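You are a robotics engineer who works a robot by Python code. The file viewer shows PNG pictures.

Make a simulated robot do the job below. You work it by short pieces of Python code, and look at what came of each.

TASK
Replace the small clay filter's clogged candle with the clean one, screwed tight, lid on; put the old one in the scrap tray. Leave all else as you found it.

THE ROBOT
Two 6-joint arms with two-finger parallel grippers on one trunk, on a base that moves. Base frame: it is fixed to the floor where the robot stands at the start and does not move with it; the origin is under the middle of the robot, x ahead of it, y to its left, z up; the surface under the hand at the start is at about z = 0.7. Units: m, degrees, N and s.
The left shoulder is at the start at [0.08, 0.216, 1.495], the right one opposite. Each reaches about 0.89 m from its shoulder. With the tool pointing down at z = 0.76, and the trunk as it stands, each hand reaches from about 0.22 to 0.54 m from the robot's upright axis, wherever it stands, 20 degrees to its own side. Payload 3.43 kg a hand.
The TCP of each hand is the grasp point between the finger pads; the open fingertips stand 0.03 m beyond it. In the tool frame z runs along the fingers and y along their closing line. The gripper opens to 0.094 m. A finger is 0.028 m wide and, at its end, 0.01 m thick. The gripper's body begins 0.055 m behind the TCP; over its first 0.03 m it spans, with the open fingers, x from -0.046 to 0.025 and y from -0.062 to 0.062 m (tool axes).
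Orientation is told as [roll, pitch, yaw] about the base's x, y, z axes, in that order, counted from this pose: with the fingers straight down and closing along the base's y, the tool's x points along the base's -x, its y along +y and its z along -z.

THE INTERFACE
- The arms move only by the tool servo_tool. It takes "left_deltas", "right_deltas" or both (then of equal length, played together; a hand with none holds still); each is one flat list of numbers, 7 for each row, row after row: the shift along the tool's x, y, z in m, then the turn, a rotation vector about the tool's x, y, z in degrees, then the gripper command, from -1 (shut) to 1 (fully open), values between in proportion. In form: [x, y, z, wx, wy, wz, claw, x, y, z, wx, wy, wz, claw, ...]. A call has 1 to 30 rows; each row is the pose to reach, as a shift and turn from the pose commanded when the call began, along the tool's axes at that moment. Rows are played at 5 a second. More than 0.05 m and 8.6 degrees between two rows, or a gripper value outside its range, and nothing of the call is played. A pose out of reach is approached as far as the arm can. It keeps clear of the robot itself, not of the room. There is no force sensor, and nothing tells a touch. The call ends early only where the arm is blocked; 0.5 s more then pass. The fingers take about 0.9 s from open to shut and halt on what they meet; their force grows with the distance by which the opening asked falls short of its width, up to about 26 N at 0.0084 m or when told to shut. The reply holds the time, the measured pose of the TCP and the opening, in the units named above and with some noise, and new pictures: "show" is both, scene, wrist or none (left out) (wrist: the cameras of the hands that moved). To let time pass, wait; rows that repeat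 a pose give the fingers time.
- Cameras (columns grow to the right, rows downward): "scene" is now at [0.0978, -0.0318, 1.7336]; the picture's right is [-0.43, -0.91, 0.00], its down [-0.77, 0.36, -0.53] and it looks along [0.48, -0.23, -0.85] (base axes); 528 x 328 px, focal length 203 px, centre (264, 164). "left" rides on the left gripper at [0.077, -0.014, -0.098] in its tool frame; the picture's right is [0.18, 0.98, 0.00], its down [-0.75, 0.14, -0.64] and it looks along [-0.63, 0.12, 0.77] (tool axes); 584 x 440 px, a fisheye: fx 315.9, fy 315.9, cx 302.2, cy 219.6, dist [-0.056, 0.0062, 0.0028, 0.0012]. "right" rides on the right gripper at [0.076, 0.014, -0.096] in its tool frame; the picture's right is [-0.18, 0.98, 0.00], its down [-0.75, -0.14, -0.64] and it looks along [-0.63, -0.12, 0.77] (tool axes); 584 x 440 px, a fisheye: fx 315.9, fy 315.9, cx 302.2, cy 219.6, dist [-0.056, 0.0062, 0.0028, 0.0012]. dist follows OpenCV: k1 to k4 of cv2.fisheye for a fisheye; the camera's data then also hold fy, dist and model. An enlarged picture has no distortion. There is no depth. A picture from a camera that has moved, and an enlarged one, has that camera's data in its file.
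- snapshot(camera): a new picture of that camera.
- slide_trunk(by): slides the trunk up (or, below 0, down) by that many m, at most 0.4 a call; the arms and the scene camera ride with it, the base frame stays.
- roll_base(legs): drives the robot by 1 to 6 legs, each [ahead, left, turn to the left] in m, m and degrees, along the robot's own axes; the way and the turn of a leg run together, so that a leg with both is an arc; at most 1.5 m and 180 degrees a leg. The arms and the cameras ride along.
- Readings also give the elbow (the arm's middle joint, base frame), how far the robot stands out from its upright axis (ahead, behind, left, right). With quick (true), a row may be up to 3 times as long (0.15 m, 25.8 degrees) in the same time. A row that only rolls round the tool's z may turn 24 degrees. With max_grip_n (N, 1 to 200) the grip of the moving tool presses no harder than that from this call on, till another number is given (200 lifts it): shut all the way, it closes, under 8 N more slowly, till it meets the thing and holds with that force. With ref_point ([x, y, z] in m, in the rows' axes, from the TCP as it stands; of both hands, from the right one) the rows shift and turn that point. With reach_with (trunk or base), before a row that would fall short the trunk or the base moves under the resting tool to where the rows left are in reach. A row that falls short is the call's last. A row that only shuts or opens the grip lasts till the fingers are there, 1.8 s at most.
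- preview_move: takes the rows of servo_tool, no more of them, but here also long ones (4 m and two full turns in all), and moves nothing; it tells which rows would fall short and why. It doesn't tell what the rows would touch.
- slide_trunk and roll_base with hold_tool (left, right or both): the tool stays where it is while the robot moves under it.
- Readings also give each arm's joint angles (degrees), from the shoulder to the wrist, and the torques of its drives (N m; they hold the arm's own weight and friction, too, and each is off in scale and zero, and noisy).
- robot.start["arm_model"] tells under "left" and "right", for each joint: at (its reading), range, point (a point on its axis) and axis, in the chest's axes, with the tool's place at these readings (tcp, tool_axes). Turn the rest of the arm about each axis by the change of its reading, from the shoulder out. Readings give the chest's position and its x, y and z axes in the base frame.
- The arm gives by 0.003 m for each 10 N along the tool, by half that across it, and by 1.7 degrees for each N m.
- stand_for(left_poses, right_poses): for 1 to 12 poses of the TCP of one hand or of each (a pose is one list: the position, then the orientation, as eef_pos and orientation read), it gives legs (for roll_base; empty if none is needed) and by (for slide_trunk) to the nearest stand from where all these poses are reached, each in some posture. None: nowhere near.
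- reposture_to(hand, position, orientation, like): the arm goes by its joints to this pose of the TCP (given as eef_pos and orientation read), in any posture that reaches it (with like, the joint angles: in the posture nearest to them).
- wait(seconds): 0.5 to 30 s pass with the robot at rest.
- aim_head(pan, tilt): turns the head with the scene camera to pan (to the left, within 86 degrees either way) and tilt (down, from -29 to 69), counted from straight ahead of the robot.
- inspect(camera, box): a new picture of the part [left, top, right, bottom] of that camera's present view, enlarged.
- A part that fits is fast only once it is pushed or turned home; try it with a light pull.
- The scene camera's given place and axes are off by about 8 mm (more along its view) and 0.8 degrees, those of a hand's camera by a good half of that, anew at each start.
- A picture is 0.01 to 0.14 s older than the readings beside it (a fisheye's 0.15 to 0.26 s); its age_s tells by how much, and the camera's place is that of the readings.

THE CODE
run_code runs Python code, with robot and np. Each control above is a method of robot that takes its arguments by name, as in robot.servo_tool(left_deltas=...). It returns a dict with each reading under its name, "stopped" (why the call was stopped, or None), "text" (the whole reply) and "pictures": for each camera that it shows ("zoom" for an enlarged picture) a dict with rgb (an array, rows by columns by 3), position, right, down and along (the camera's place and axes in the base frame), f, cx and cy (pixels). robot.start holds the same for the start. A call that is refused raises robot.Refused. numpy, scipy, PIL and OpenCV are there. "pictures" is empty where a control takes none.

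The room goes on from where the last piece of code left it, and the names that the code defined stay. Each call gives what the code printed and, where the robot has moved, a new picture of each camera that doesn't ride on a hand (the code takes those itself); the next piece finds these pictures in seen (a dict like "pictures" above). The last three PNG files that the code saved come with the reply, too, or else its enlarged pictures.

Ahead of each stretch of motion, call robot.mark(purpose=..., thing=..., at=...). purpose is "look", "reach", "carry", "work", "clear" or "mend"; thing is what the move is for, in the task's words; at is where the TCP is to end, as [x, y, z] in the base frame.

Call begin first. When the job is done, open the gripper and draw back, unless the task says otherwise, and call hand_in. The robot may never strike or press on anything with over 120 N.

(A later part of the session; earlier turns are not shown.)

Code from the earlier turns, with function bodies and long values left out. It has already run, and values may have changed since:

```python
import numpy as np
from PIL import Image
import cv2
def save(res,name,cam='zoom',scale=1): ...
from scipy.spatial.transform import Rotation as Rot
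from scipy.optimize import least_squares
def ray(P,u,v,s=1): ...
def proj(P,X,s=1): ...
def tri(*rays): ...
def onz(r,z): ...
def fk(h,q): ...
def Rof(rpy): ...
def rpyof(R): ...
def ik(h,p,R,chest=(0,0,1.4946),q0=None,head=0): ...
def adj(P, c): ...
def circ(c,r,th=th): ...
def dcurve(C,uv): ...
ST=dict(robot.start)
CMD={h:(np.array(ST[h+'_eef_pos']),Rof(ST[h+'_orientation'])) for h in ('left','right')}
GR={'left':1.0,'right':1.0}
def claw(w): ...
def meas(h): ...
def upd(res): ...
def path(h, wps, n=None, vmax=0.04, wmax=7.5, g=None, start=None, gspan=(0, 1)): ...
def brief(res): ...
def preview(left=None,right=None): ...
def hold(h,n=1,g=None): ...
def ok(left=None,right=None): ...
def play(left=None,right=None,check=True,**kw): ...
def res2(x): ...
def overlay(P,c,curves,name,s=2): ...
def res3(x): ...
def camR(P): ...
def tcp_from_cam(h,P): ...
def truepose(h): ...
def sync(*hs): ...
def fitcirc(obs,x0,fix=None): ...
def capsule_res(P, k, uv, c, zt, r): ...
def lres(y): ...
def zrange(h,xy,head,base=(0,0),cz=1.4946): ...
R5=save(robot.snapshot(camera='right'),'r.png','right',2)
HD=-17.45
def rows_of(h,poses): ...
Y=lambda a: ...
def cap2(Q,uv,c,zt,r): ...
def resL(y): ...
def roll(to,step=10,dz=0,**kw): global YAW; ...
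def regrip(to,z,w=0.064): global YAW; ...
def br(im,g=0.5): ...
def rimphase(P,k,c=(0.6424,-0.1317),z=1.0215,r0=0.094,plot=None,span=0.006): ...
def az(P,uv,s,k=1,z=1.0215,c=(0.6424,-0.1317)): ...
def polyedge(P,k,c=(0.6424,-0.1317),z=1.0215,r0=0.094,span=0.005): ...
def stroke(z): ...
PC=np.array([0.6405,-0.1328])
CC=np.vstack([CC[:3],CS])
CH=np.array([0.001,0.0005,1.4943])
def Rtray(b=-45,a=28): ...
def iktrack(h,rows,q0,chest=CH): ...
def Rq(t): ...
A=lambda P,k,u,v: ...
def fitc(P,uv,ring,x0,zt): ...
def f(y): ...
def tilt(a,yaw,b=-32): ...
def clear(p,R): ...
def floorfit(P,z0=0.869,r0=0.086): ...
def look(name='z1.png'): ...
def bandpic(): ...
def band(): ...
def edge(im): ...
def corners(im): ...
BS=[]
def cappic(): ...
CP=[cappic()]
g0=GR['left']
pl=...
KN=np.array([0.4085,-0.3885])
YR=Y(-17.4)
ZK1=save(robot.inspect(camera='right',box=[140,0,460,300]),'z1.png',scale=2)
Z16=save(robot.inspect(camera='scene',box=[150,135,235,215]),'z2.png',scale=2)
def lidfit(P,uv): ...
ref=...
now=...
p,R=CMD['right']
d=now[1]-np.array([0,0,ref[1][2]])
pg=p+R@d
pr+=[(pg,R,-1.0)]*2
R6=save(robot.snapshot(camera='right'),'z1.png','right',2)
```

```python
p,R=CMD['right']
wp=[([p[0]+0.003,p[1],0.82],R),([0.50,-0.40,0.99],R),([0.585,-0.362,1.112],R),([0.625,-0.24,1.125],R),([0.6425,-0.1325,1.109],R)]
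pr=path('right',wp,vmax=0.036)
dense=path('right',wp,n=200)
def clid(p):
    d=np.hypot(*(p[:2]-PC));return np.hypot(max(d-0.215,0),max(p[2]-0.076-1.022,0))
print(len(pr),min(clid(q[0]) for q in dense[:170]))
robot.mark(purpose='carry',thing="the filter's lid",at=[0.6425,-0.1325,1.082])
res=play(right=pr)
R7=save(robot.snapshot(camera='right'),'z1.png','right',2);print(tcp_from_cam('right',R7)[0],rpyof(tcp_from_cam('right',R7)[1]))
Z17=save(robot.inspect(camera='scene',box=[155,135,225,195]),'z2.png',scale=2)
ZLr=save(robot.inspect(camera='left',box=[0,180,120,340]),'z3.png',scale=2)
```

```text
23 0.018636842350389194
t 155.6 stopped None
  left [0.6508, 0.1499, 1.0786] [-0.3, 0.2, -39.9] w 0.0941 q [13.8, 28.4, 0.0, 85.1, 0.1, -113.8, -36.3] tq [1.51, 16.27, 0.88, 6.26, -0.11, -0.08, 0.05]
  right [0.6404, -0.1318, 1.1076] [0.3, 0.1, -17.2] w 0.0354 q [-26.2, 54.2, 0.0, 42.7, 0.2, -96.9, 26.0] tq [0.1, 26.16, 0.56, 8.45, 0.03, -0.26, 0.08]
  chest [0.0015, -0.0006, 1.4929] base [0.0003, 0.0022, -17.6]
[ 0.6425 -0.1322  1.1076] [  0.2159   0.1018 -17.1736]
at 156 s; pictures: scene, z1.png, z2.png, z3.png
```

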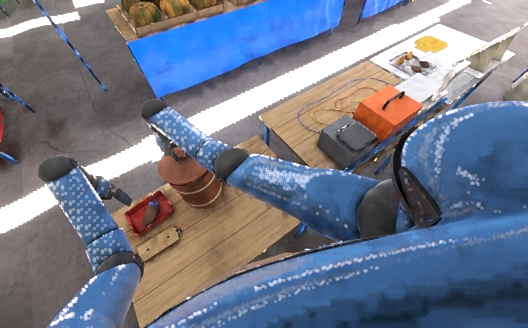

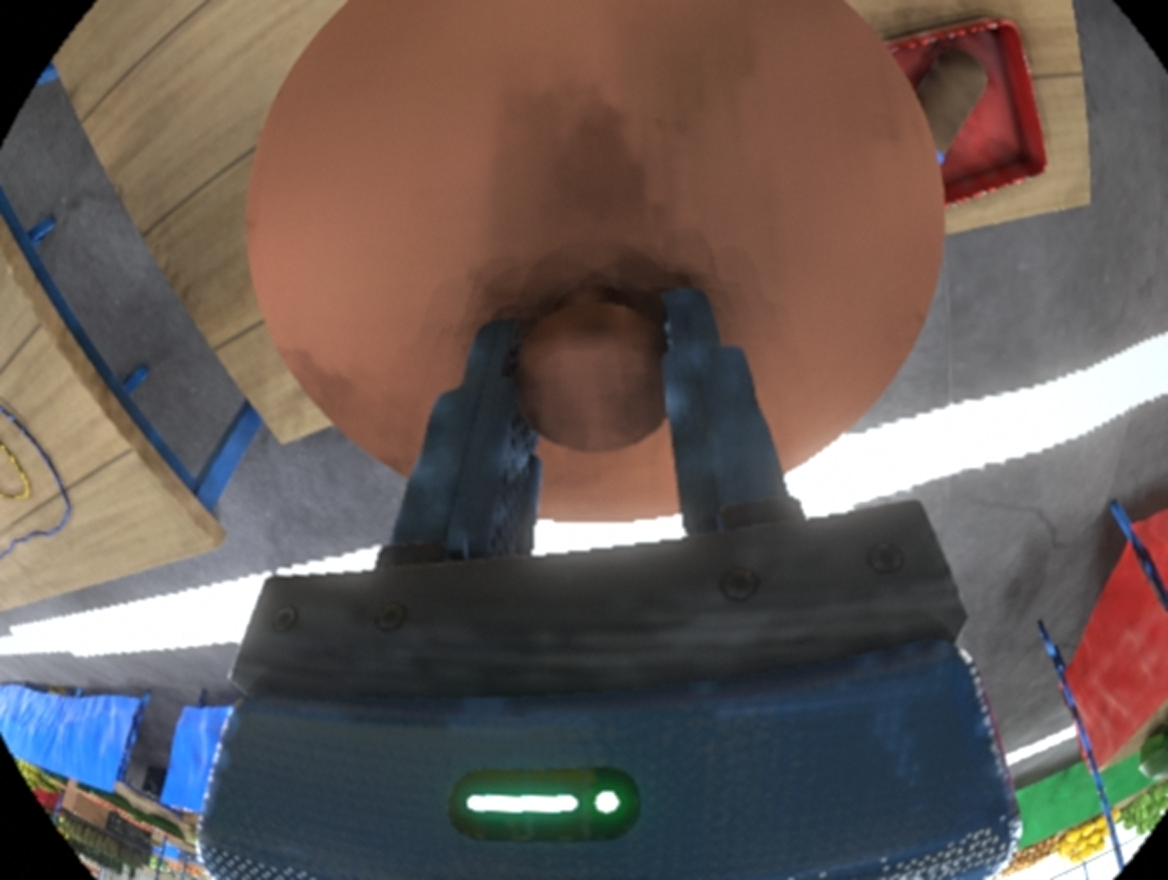

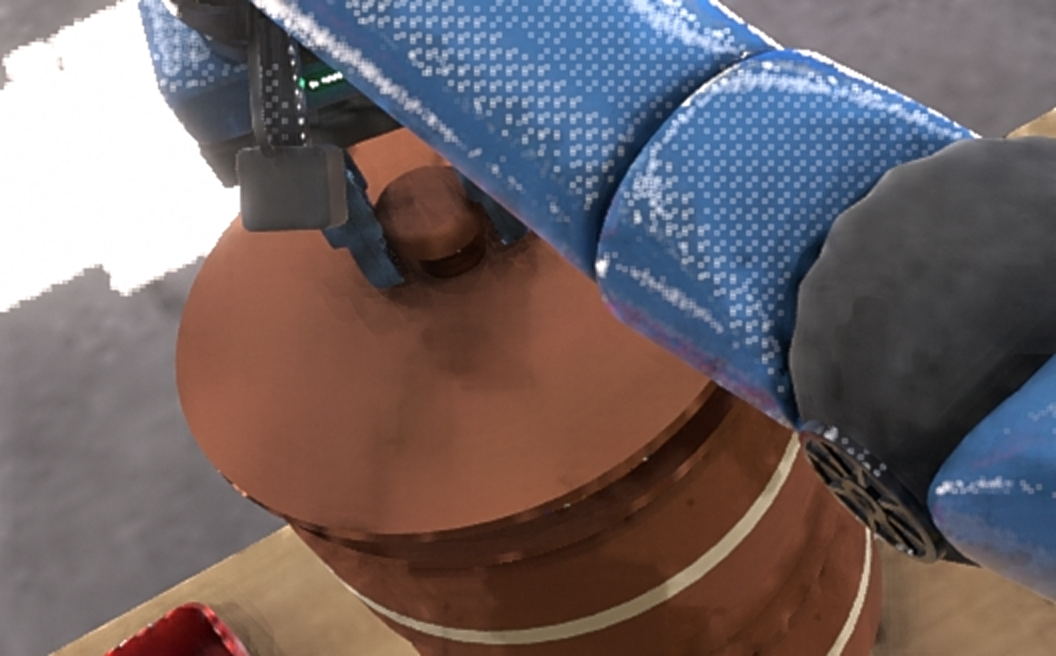

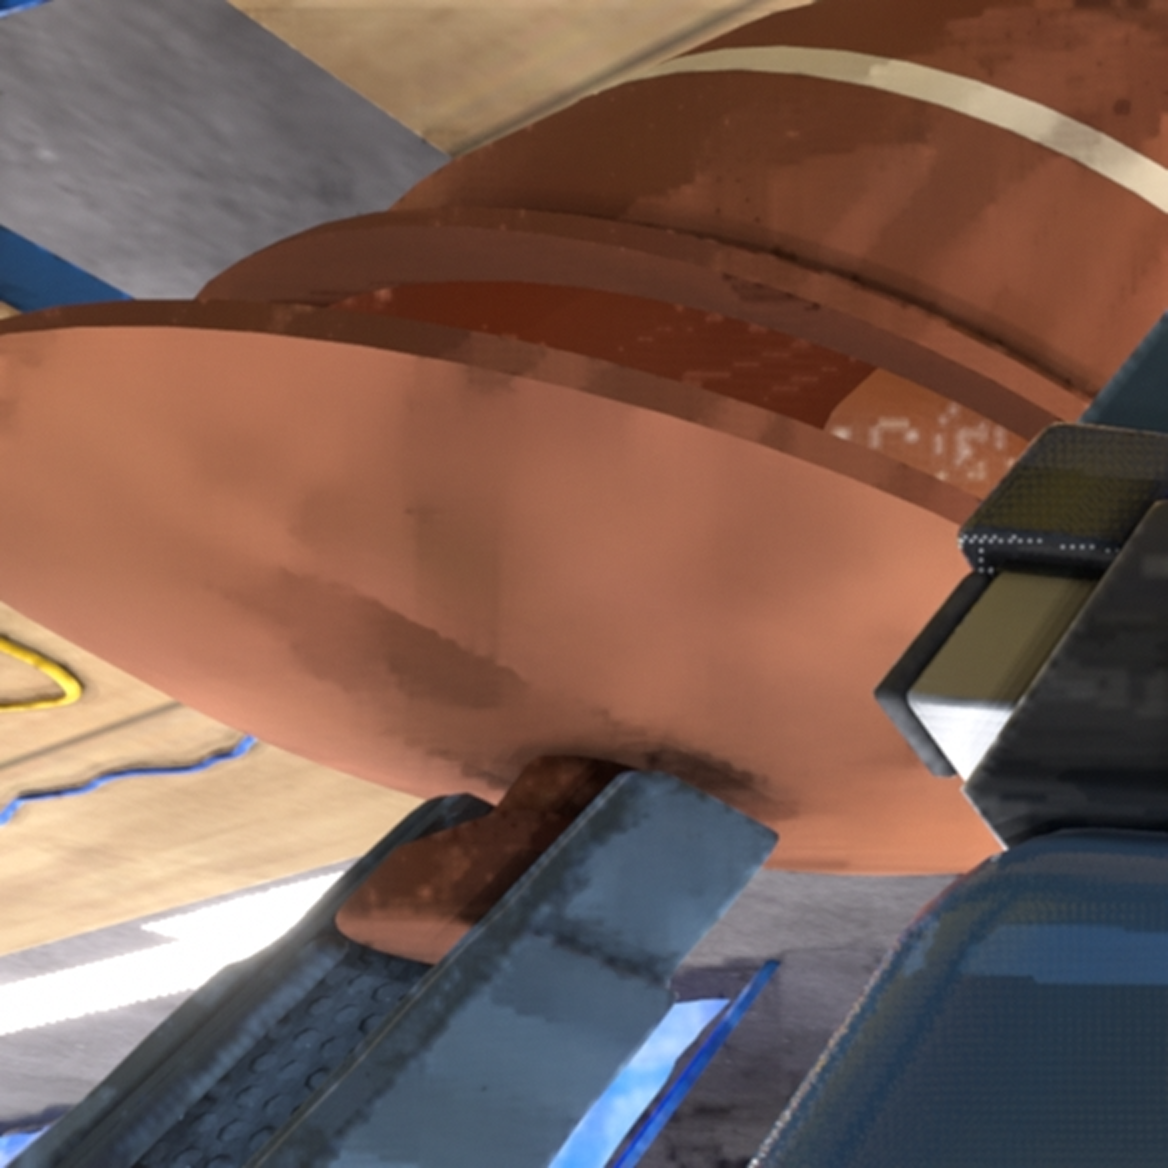

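```python
lR=[(247,220),(262,130),(295,55),(345,2),(262,320),(300,395),(350,440),(405,475),(545,520),(610,522),(670,516),(800,465),(860,425),(915,350),(943,240),(935,140),(900,65),(850,3)]
lL=[(5,335),(140,326),(330,342),(520,377),(700,425),(860,482),(950,521),(3,603),(130,680),(260,742),(400,792),(800,870),(950,875)]
lS=[(176,360),(190,295),(235,222),(190,435),(240,490),(320,524),(420,535),(520,518),(620,469),(700,392)]
rimL=[(400,287),(500,281),(620,294),(760,326),(880,368),(1020,437)]
def tcirc(c,r,t): return (Rot.from_rotvec([t[0],t[1],0]).as_matrix()@circ([0,0,0],r).T).T+c
def f(y):
    C=tcirc(y[:3],0.1074,y[3:5]);o=[dcurve(proj(adj(R7,CC[2]),C,2),np.array(lR,float))/1.5,dcurve(proj(adj(ZLr,CC[1]),C+y[5:8],2),np.array(lL,float))/4,dcurve(proj(adj(Z17,CC[3]),C+y[8:11],2),np.array(lS,float))/2,y[5:]/0.002]
    o.append(dcurve(proj(adj(ZLr,CC[1]),circ(np.r_[PC,1.021]+y[5:8],0.0943),2),np.array(rimL,float))/4)
    return np.concatenate(o)
s=least_squares(f,np.r_[0.6425,-0.1325,1.05,0,0,np.zeros(6)],x_scale=0.01);y=s.x
print(y[:3],np.degrees(y[3:5]),y[5:],np.sqrt(np.mean(s.fun**2)),np.sqrt(np.diag(np.linalg.inv(s.jac.T@s.jac)))[:5])
LF=y.copy()
def f1(P,uv):
    p,R=tcp_from_cam('right',P)
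    s=least_squares(lambda y:dcurve(proj(adj(P,CC[2]),tcirc(y[:3],0.1074,y[3:5]),2),np.array(uv,float)),np.r_[p[:2],p[2]-0.058,0,0],x_scale=0.01);return s.x[:3],np.degrees(s.x[3:5]),R.T@(s.x[:3]-p)
print(f1(R7,lR));print(f1(R5,[(256,240),(275,130),(330,40),(275,350),(330,440),(395,495),(850,460),(915,370),(946,245),(925,125),(870,40),(545,547)]))
```

```text
[ 0.6382 -0.1314  1.047 ] [0.9823 3.9666] [-0.0009  0.0011  0.005  -0.0029  0.0009 -0.0015] 1.2610204464135846 [0.0002 0.0002 0.0002 0.0024 0.0028]
(array([ 0.6393, -0.1321,  1.0475]), array([1.6808, 4.8953]), array([ 0.003 , -0.0011,  0.0601]))
(array([ 0.4085, -0.3889,  0.7098]), array([-1.0388, -1.2324]), array([0.0005, 0.0001, 0.0591]))
at 156 s; pictures: none, as the robot has not moved
```

```python
p,R=CMD['right'];pt,Rt=tcp_from_cam('right',R7)
c0=np.array([0.6386,-0.1316,1.047]);dR=Rot.from_rotvec(np.radians([-1.1,-4.2,0])).as_matrix()
def lidpose(z): return np.array([0.6418,-0.133,z])+dR@(pt-c0)+(p-pt),dR@R
pr=path('right',[lidpose(1.042),lidpose(1.031)],n=5)
res=play(right=pr)
R8=save(robot.snapshot(camera='right'),'z1.png','right',2);print(CMD['right'][0],tcp_from_cam('right',R8)[0],rpyof(tcp_from_cam('right',R8)[1]))
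ZLs=save(robot.inspect(camera='left',box=[0,180,120,340]),'z3.png',scale=2)
```

```text
t 157.1 stopped None
  left [0.6493, 0.1495, 1.0792] [-0.3, 0.2, -39.9] w 0.0941 q [13.7, 28.2, 0.0, 85.2, 0.1, -113.7, -36.2] tq [1.45, 16.49, 0.51, 5.91, -0.13, -0.08, 0.09]
  right [0.6405, -0.1342, 1.0923] [-0.1, -4.3, -17.2] w 0.0354 q [-26.8, 49.9, 0.0, 48.4, -2.0, -94.3, 26.4] tq [0.08, 25.47, 0.84, 8.54, -0.03, 0.09, 0.1]
  chest [0.0015, -0.0007, 1.4929] base [0.0003, 0.0022, -17.6]
[ 0.6413 -0.1327  1.0931] [ 0.6408 -0.1325  1.0927] [ -0.0588  -4.3931 -17.1891]
at 157 s; pictures: scene, z1.png, z3.png
```

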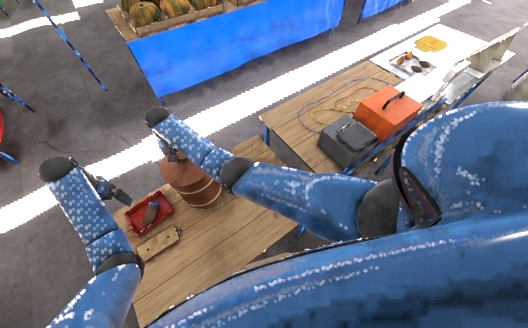

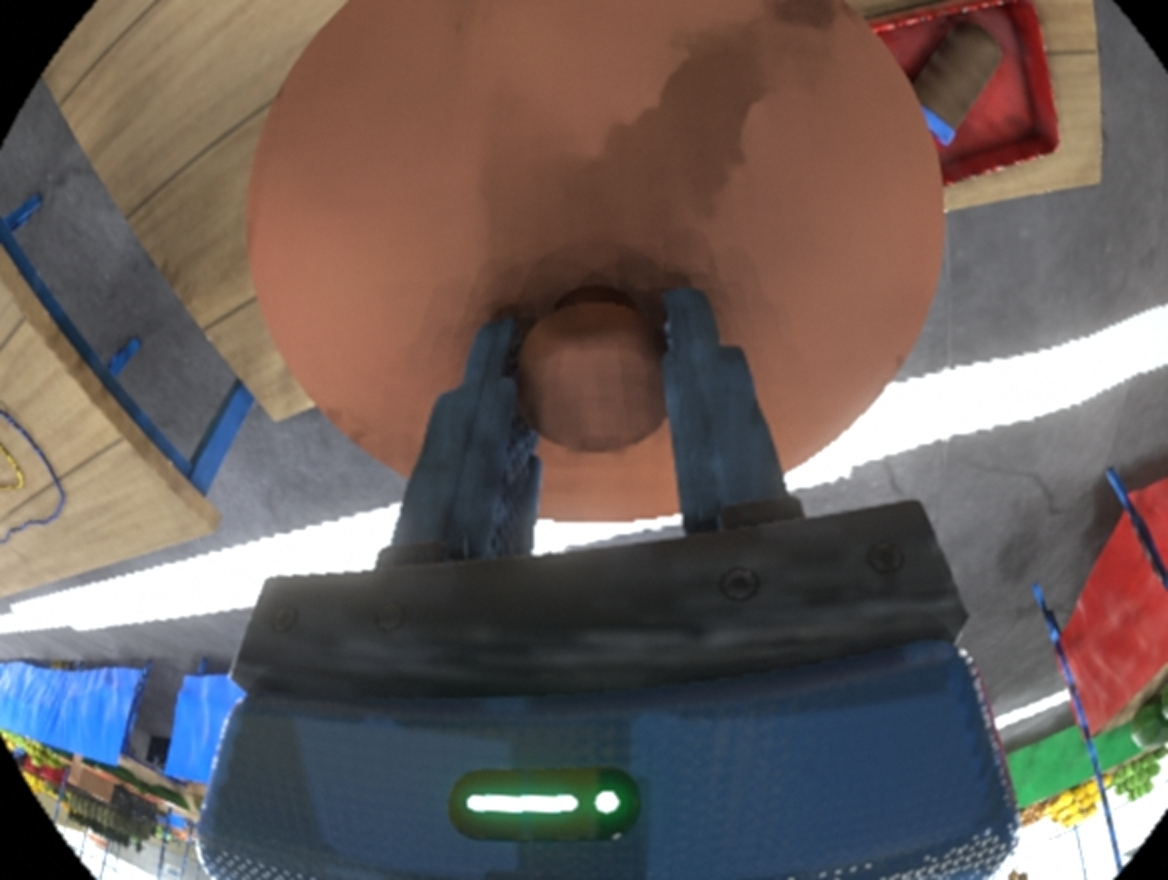

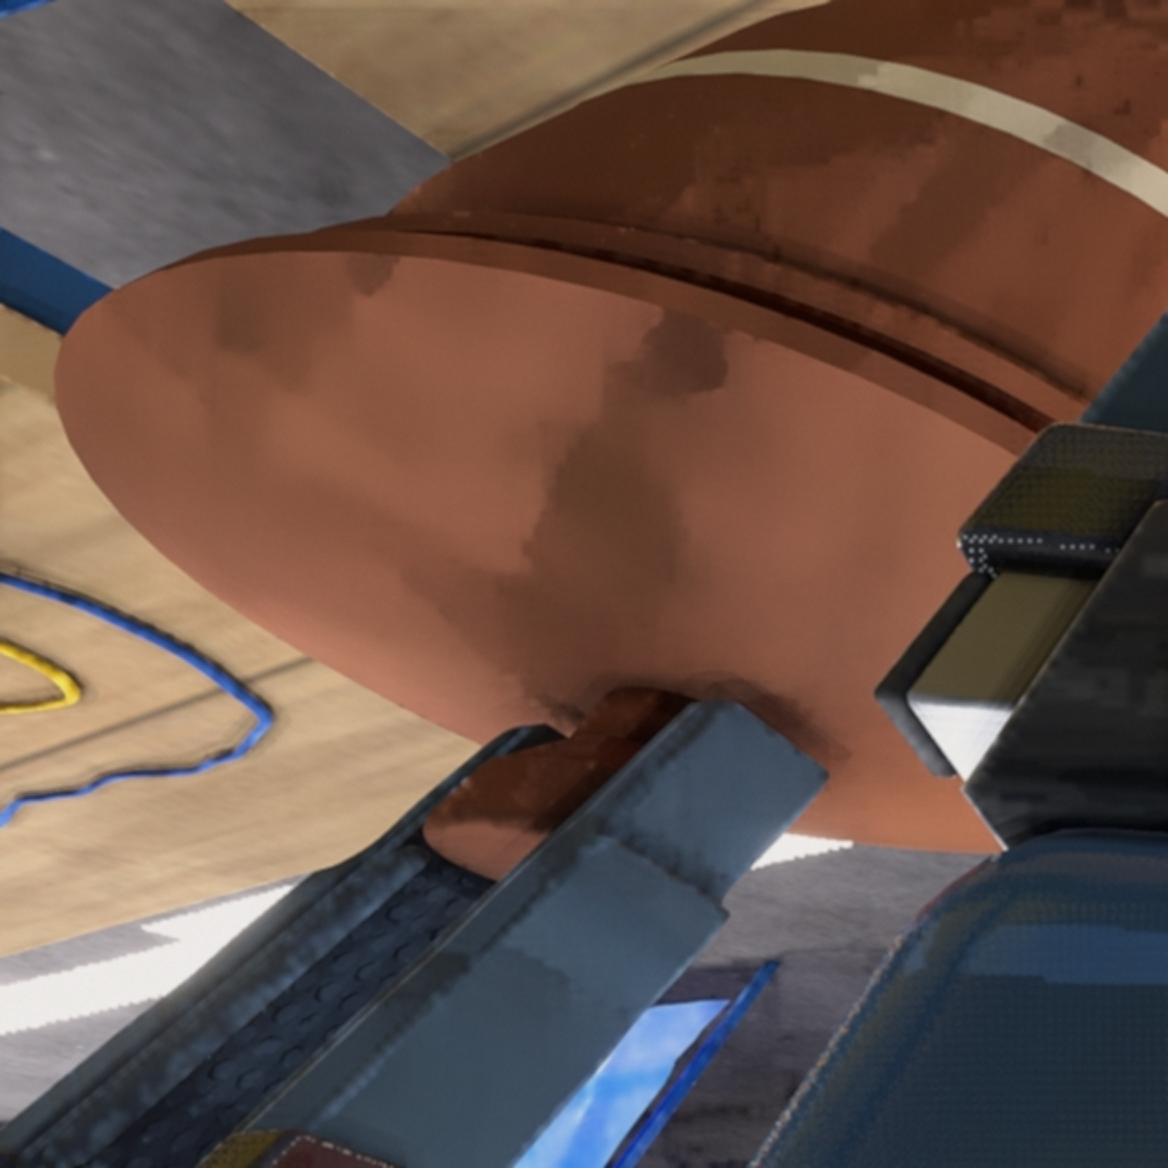

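```python
pr=path('right',[lidpose(1.0215)],n=3)
res=play(right=pr+[pr[-1]])
R9=save(robot.snapshot(camera='right'),'z1.png','right',2);pt9,Rt9=tcp_from_cam('right',R9);print(CMD['right'][0],pt9,rpyof(Rt9))
ZLt=save(robot.inspect(camera='left',box=[0,180,120,340]),'z3.png',scale=2)
```

```text
t 158.0 stopped None
  left [0.65, 0.1496, 1.0784] [-0.3, 0.2, -39.9] w 0.0941 q [13.8, 28.3, 0.0, 85.2, 0.1, -113.7, -36.2] tq [0.89, 15.73, 0.96, 5.94, -0.03, -0.06, 0.03]
  right [0.6408, -0.1327, 1.0856] [0.1, -4.4, -17.3] w 0.0354 q [-26.8, 50.2, 0.0, 46.5, -1.9, -92.7, 26.4] tq [-0.61, 21.01, 0.67, 5.84, 0.03, -0.2, 0.15]
  chest [-0.0001, 0.0009, 1.4927] base [0.0003, 0.0022, -17.6]
[ 0.6413 -0.1327  1.0836] [ 0.6411 -0.1327  1.0855] [  0.1225  -4.3691 -17.2174]
at 158 s; pictures: scene, z1.png, z3.png
```

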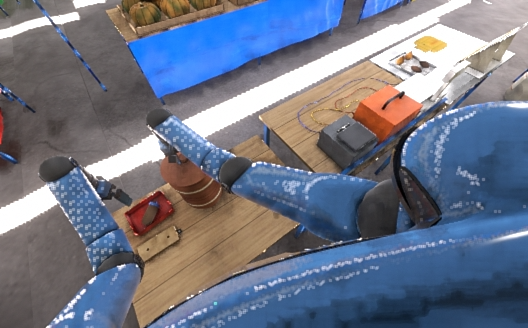

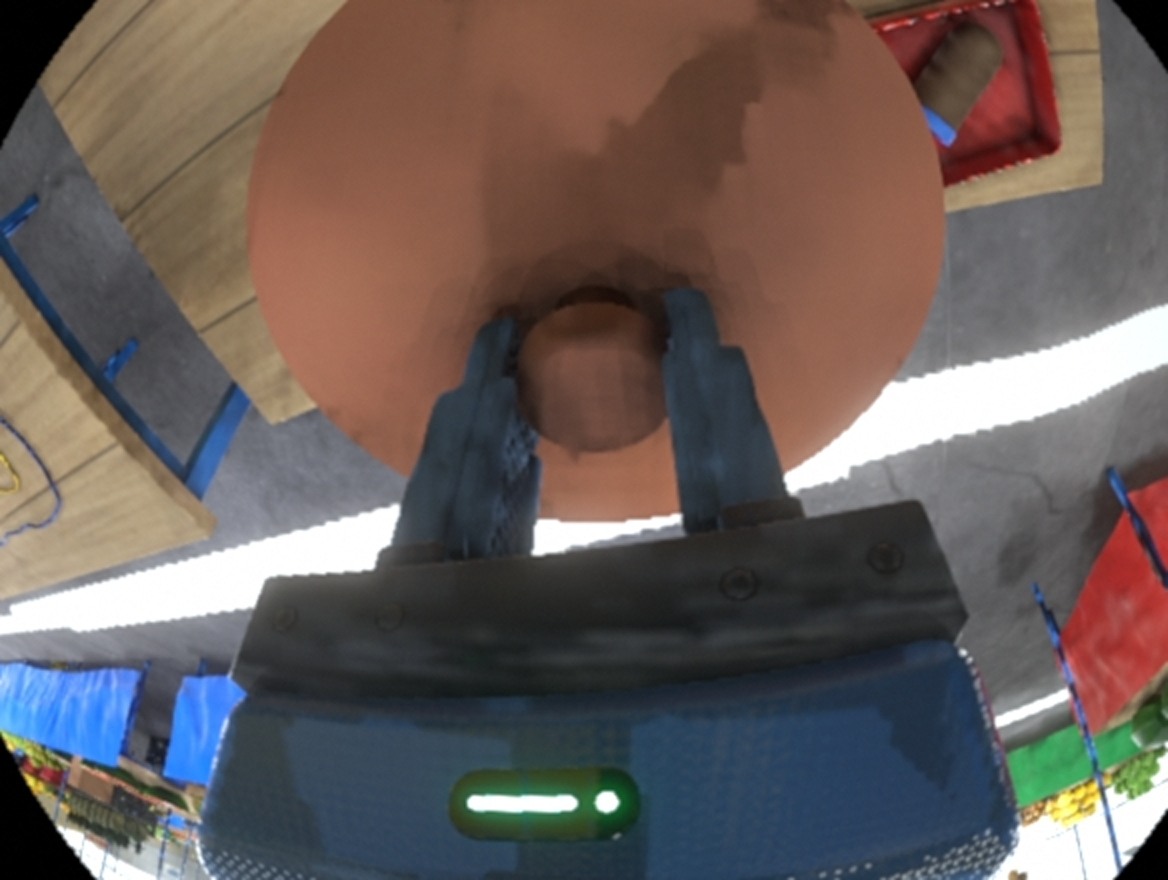

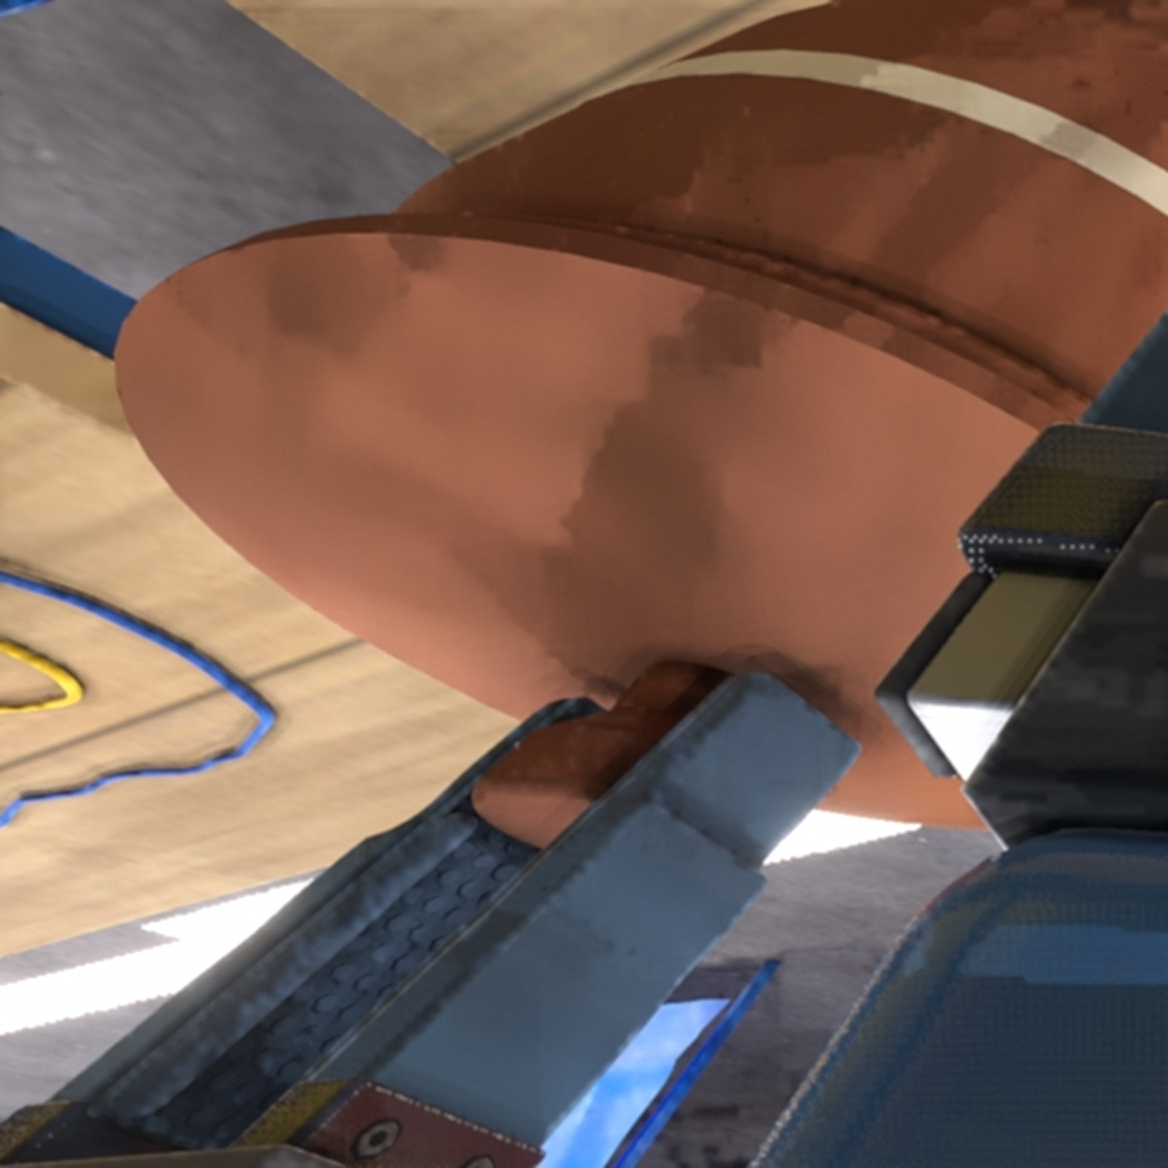

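```python
robot.mark(purpose='work',thing="the filter's lid",at=[0.6413,-0.1327,1.084])
pa,Ra=lidpose(1.0188)
res=play(right=[(pa,Ra,-1.0)],quiet=True);print(truepose('right')[0],ST['right_joint torques'])
robot.mark(purpose='clear',thing="the filter's lid",at=[0.53,-0.42,1.09])
pb,Rb=lidpose(1.0238)
pr=[(pb,Rb,claw(0.045)),(pb,Rb,claw(0.065))]
GR['right']=claw(0.065)
pr+=path('right',[(pb+[-0.003,-0.002,0.045],Rb),([0.61,-0.25,1.135],YR),([0.53,-0.42,1.09],YR)],start=(pb,Rb),g=1.0)
GR['right']=-1.0
res=play(right=pr)
Z18=save(robot.inspect(camera='scene',box=[150,135,235,215]),'z1.png',scale=2)
Z19=save(robot.inspect(camera='scene',box=[100,125,310,280]),'z2.png',scale=2)
ZLu=save(robot.inspect(camera='left',box=[0,60,260,340]),'z3.png',scale=2)
```

```text
[ 0.641  -0.1327  1.0856] [-0.22, 18.56, 0.41, 4.68, 0.04, -0.47, 0.09]
t 162.2 stopped None
  left [0.6504, 0.1496, 1.0785] [-0.3, 0.2, -39.9] w 0.0941 q [13.8, 28.3, 0.0, 85.1, 0.1, -113.8, -36.2] tq [0.93, 16.76, 1.08, 6.14, -0.03, -0.18, 0.04]
  right [0.5284, -0.42, 1.0872] [0.2, 0.1, -17.1] w 0.0942 q [2.9, 35.3, 0.0, 74.8, 0.2, -110.1, -3.2] tq [-0.6, 19.39, 0.59, 6.27, -0.09, -0.09, 0.12]
  chest [0.0001, 0.0008, 1.4925] base [0.0003, 0.0022, -17.6]
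at 162 s; pictures: scene, z1.png, z2.png, z3.png
```

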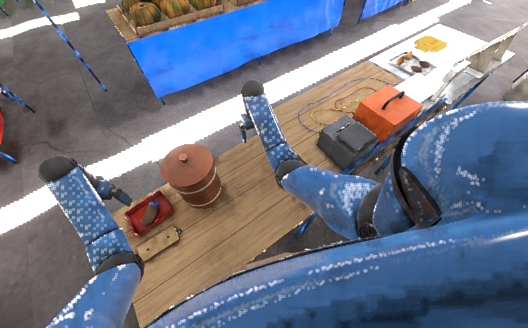

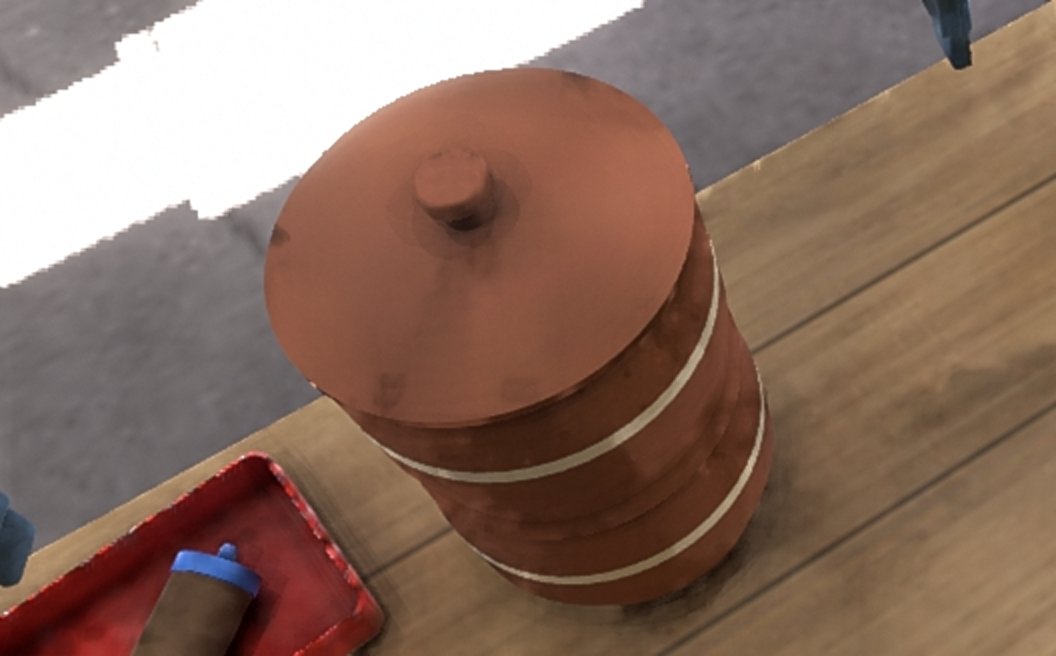

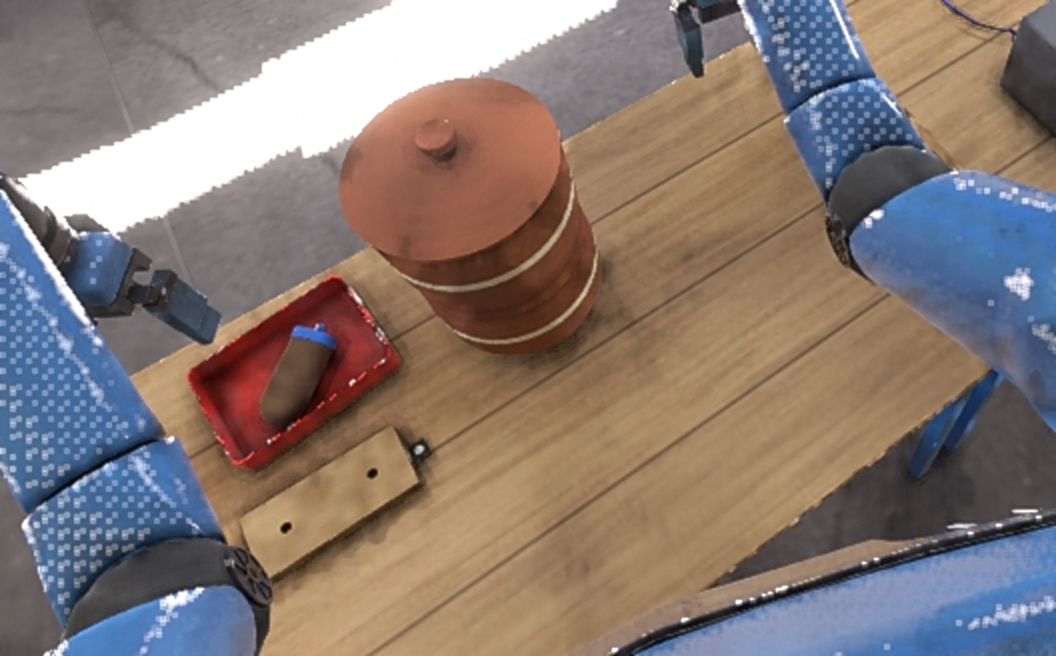

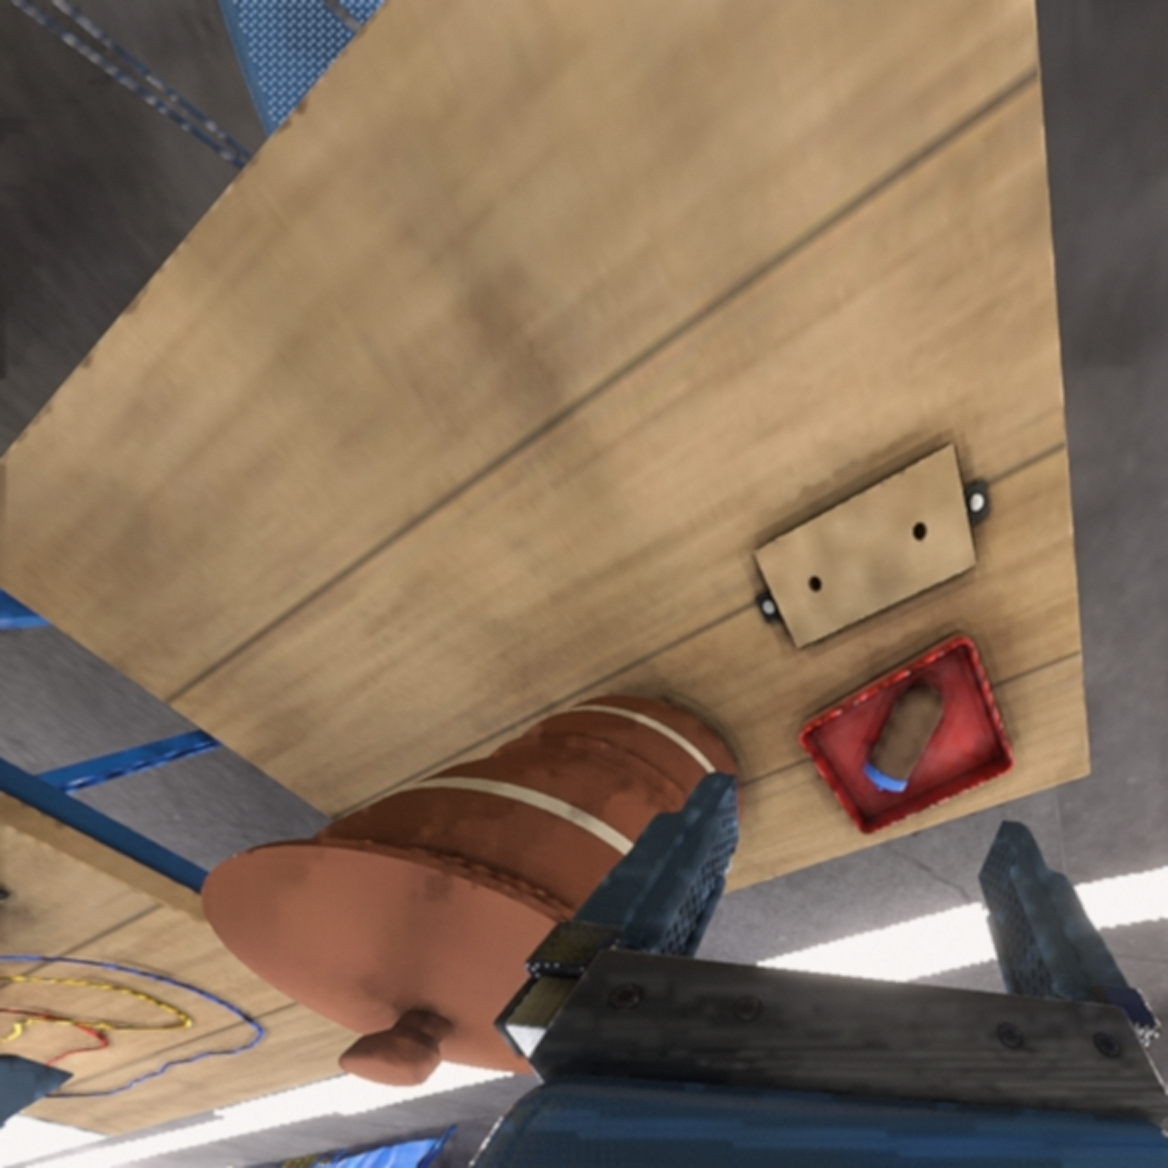

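```python
print('rim',fitcirc([(Z16,3,[(271,285),(290,205),(350,135),(440,86),(520,71),(610,90),(675,150),(693,210),(665,300),(590,378),(500,412),(430,420),(340,395),(290,350)])],[0.641,-0.133,1.021,0.1066],fix={2:1.0205}))
print('lid',fitcirc([(Z18,3,[(264,280),(285,200),(345,133),(440,82),(525,68),(610,86),(675,145),(695,205),(668,300),(590,377),(500,414),(430,422),(340,399),(285,350)])],[0.641,-0.133,1.024,0.1074],fix={2:1.0243}))
Zf=save(robot.inspect(camera='right',box=[420,100,584,380]),'z1.png',scale=2)
```

```text
rim (array([ 0.6391, -0.1332,  1.0205,  0.1055]), 0.54)
lid (array([ 0.6375, -0.1324,  1.0243,  0.1068]), 0.56)
at 162 s; pictures: z1.png
```

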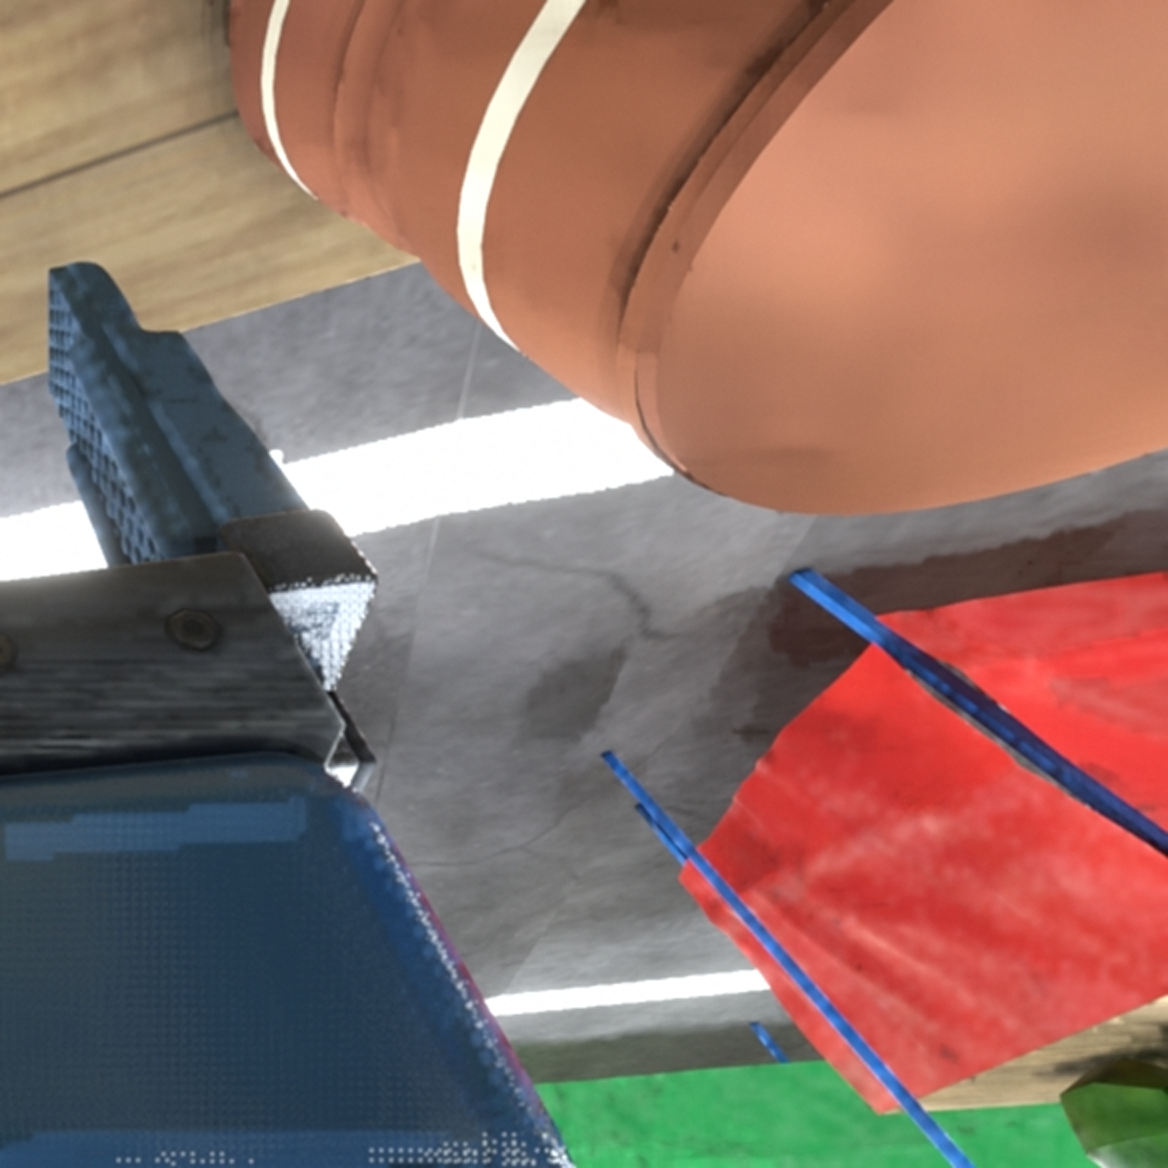

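Request:
hand_in()

```text
Handed in.
```

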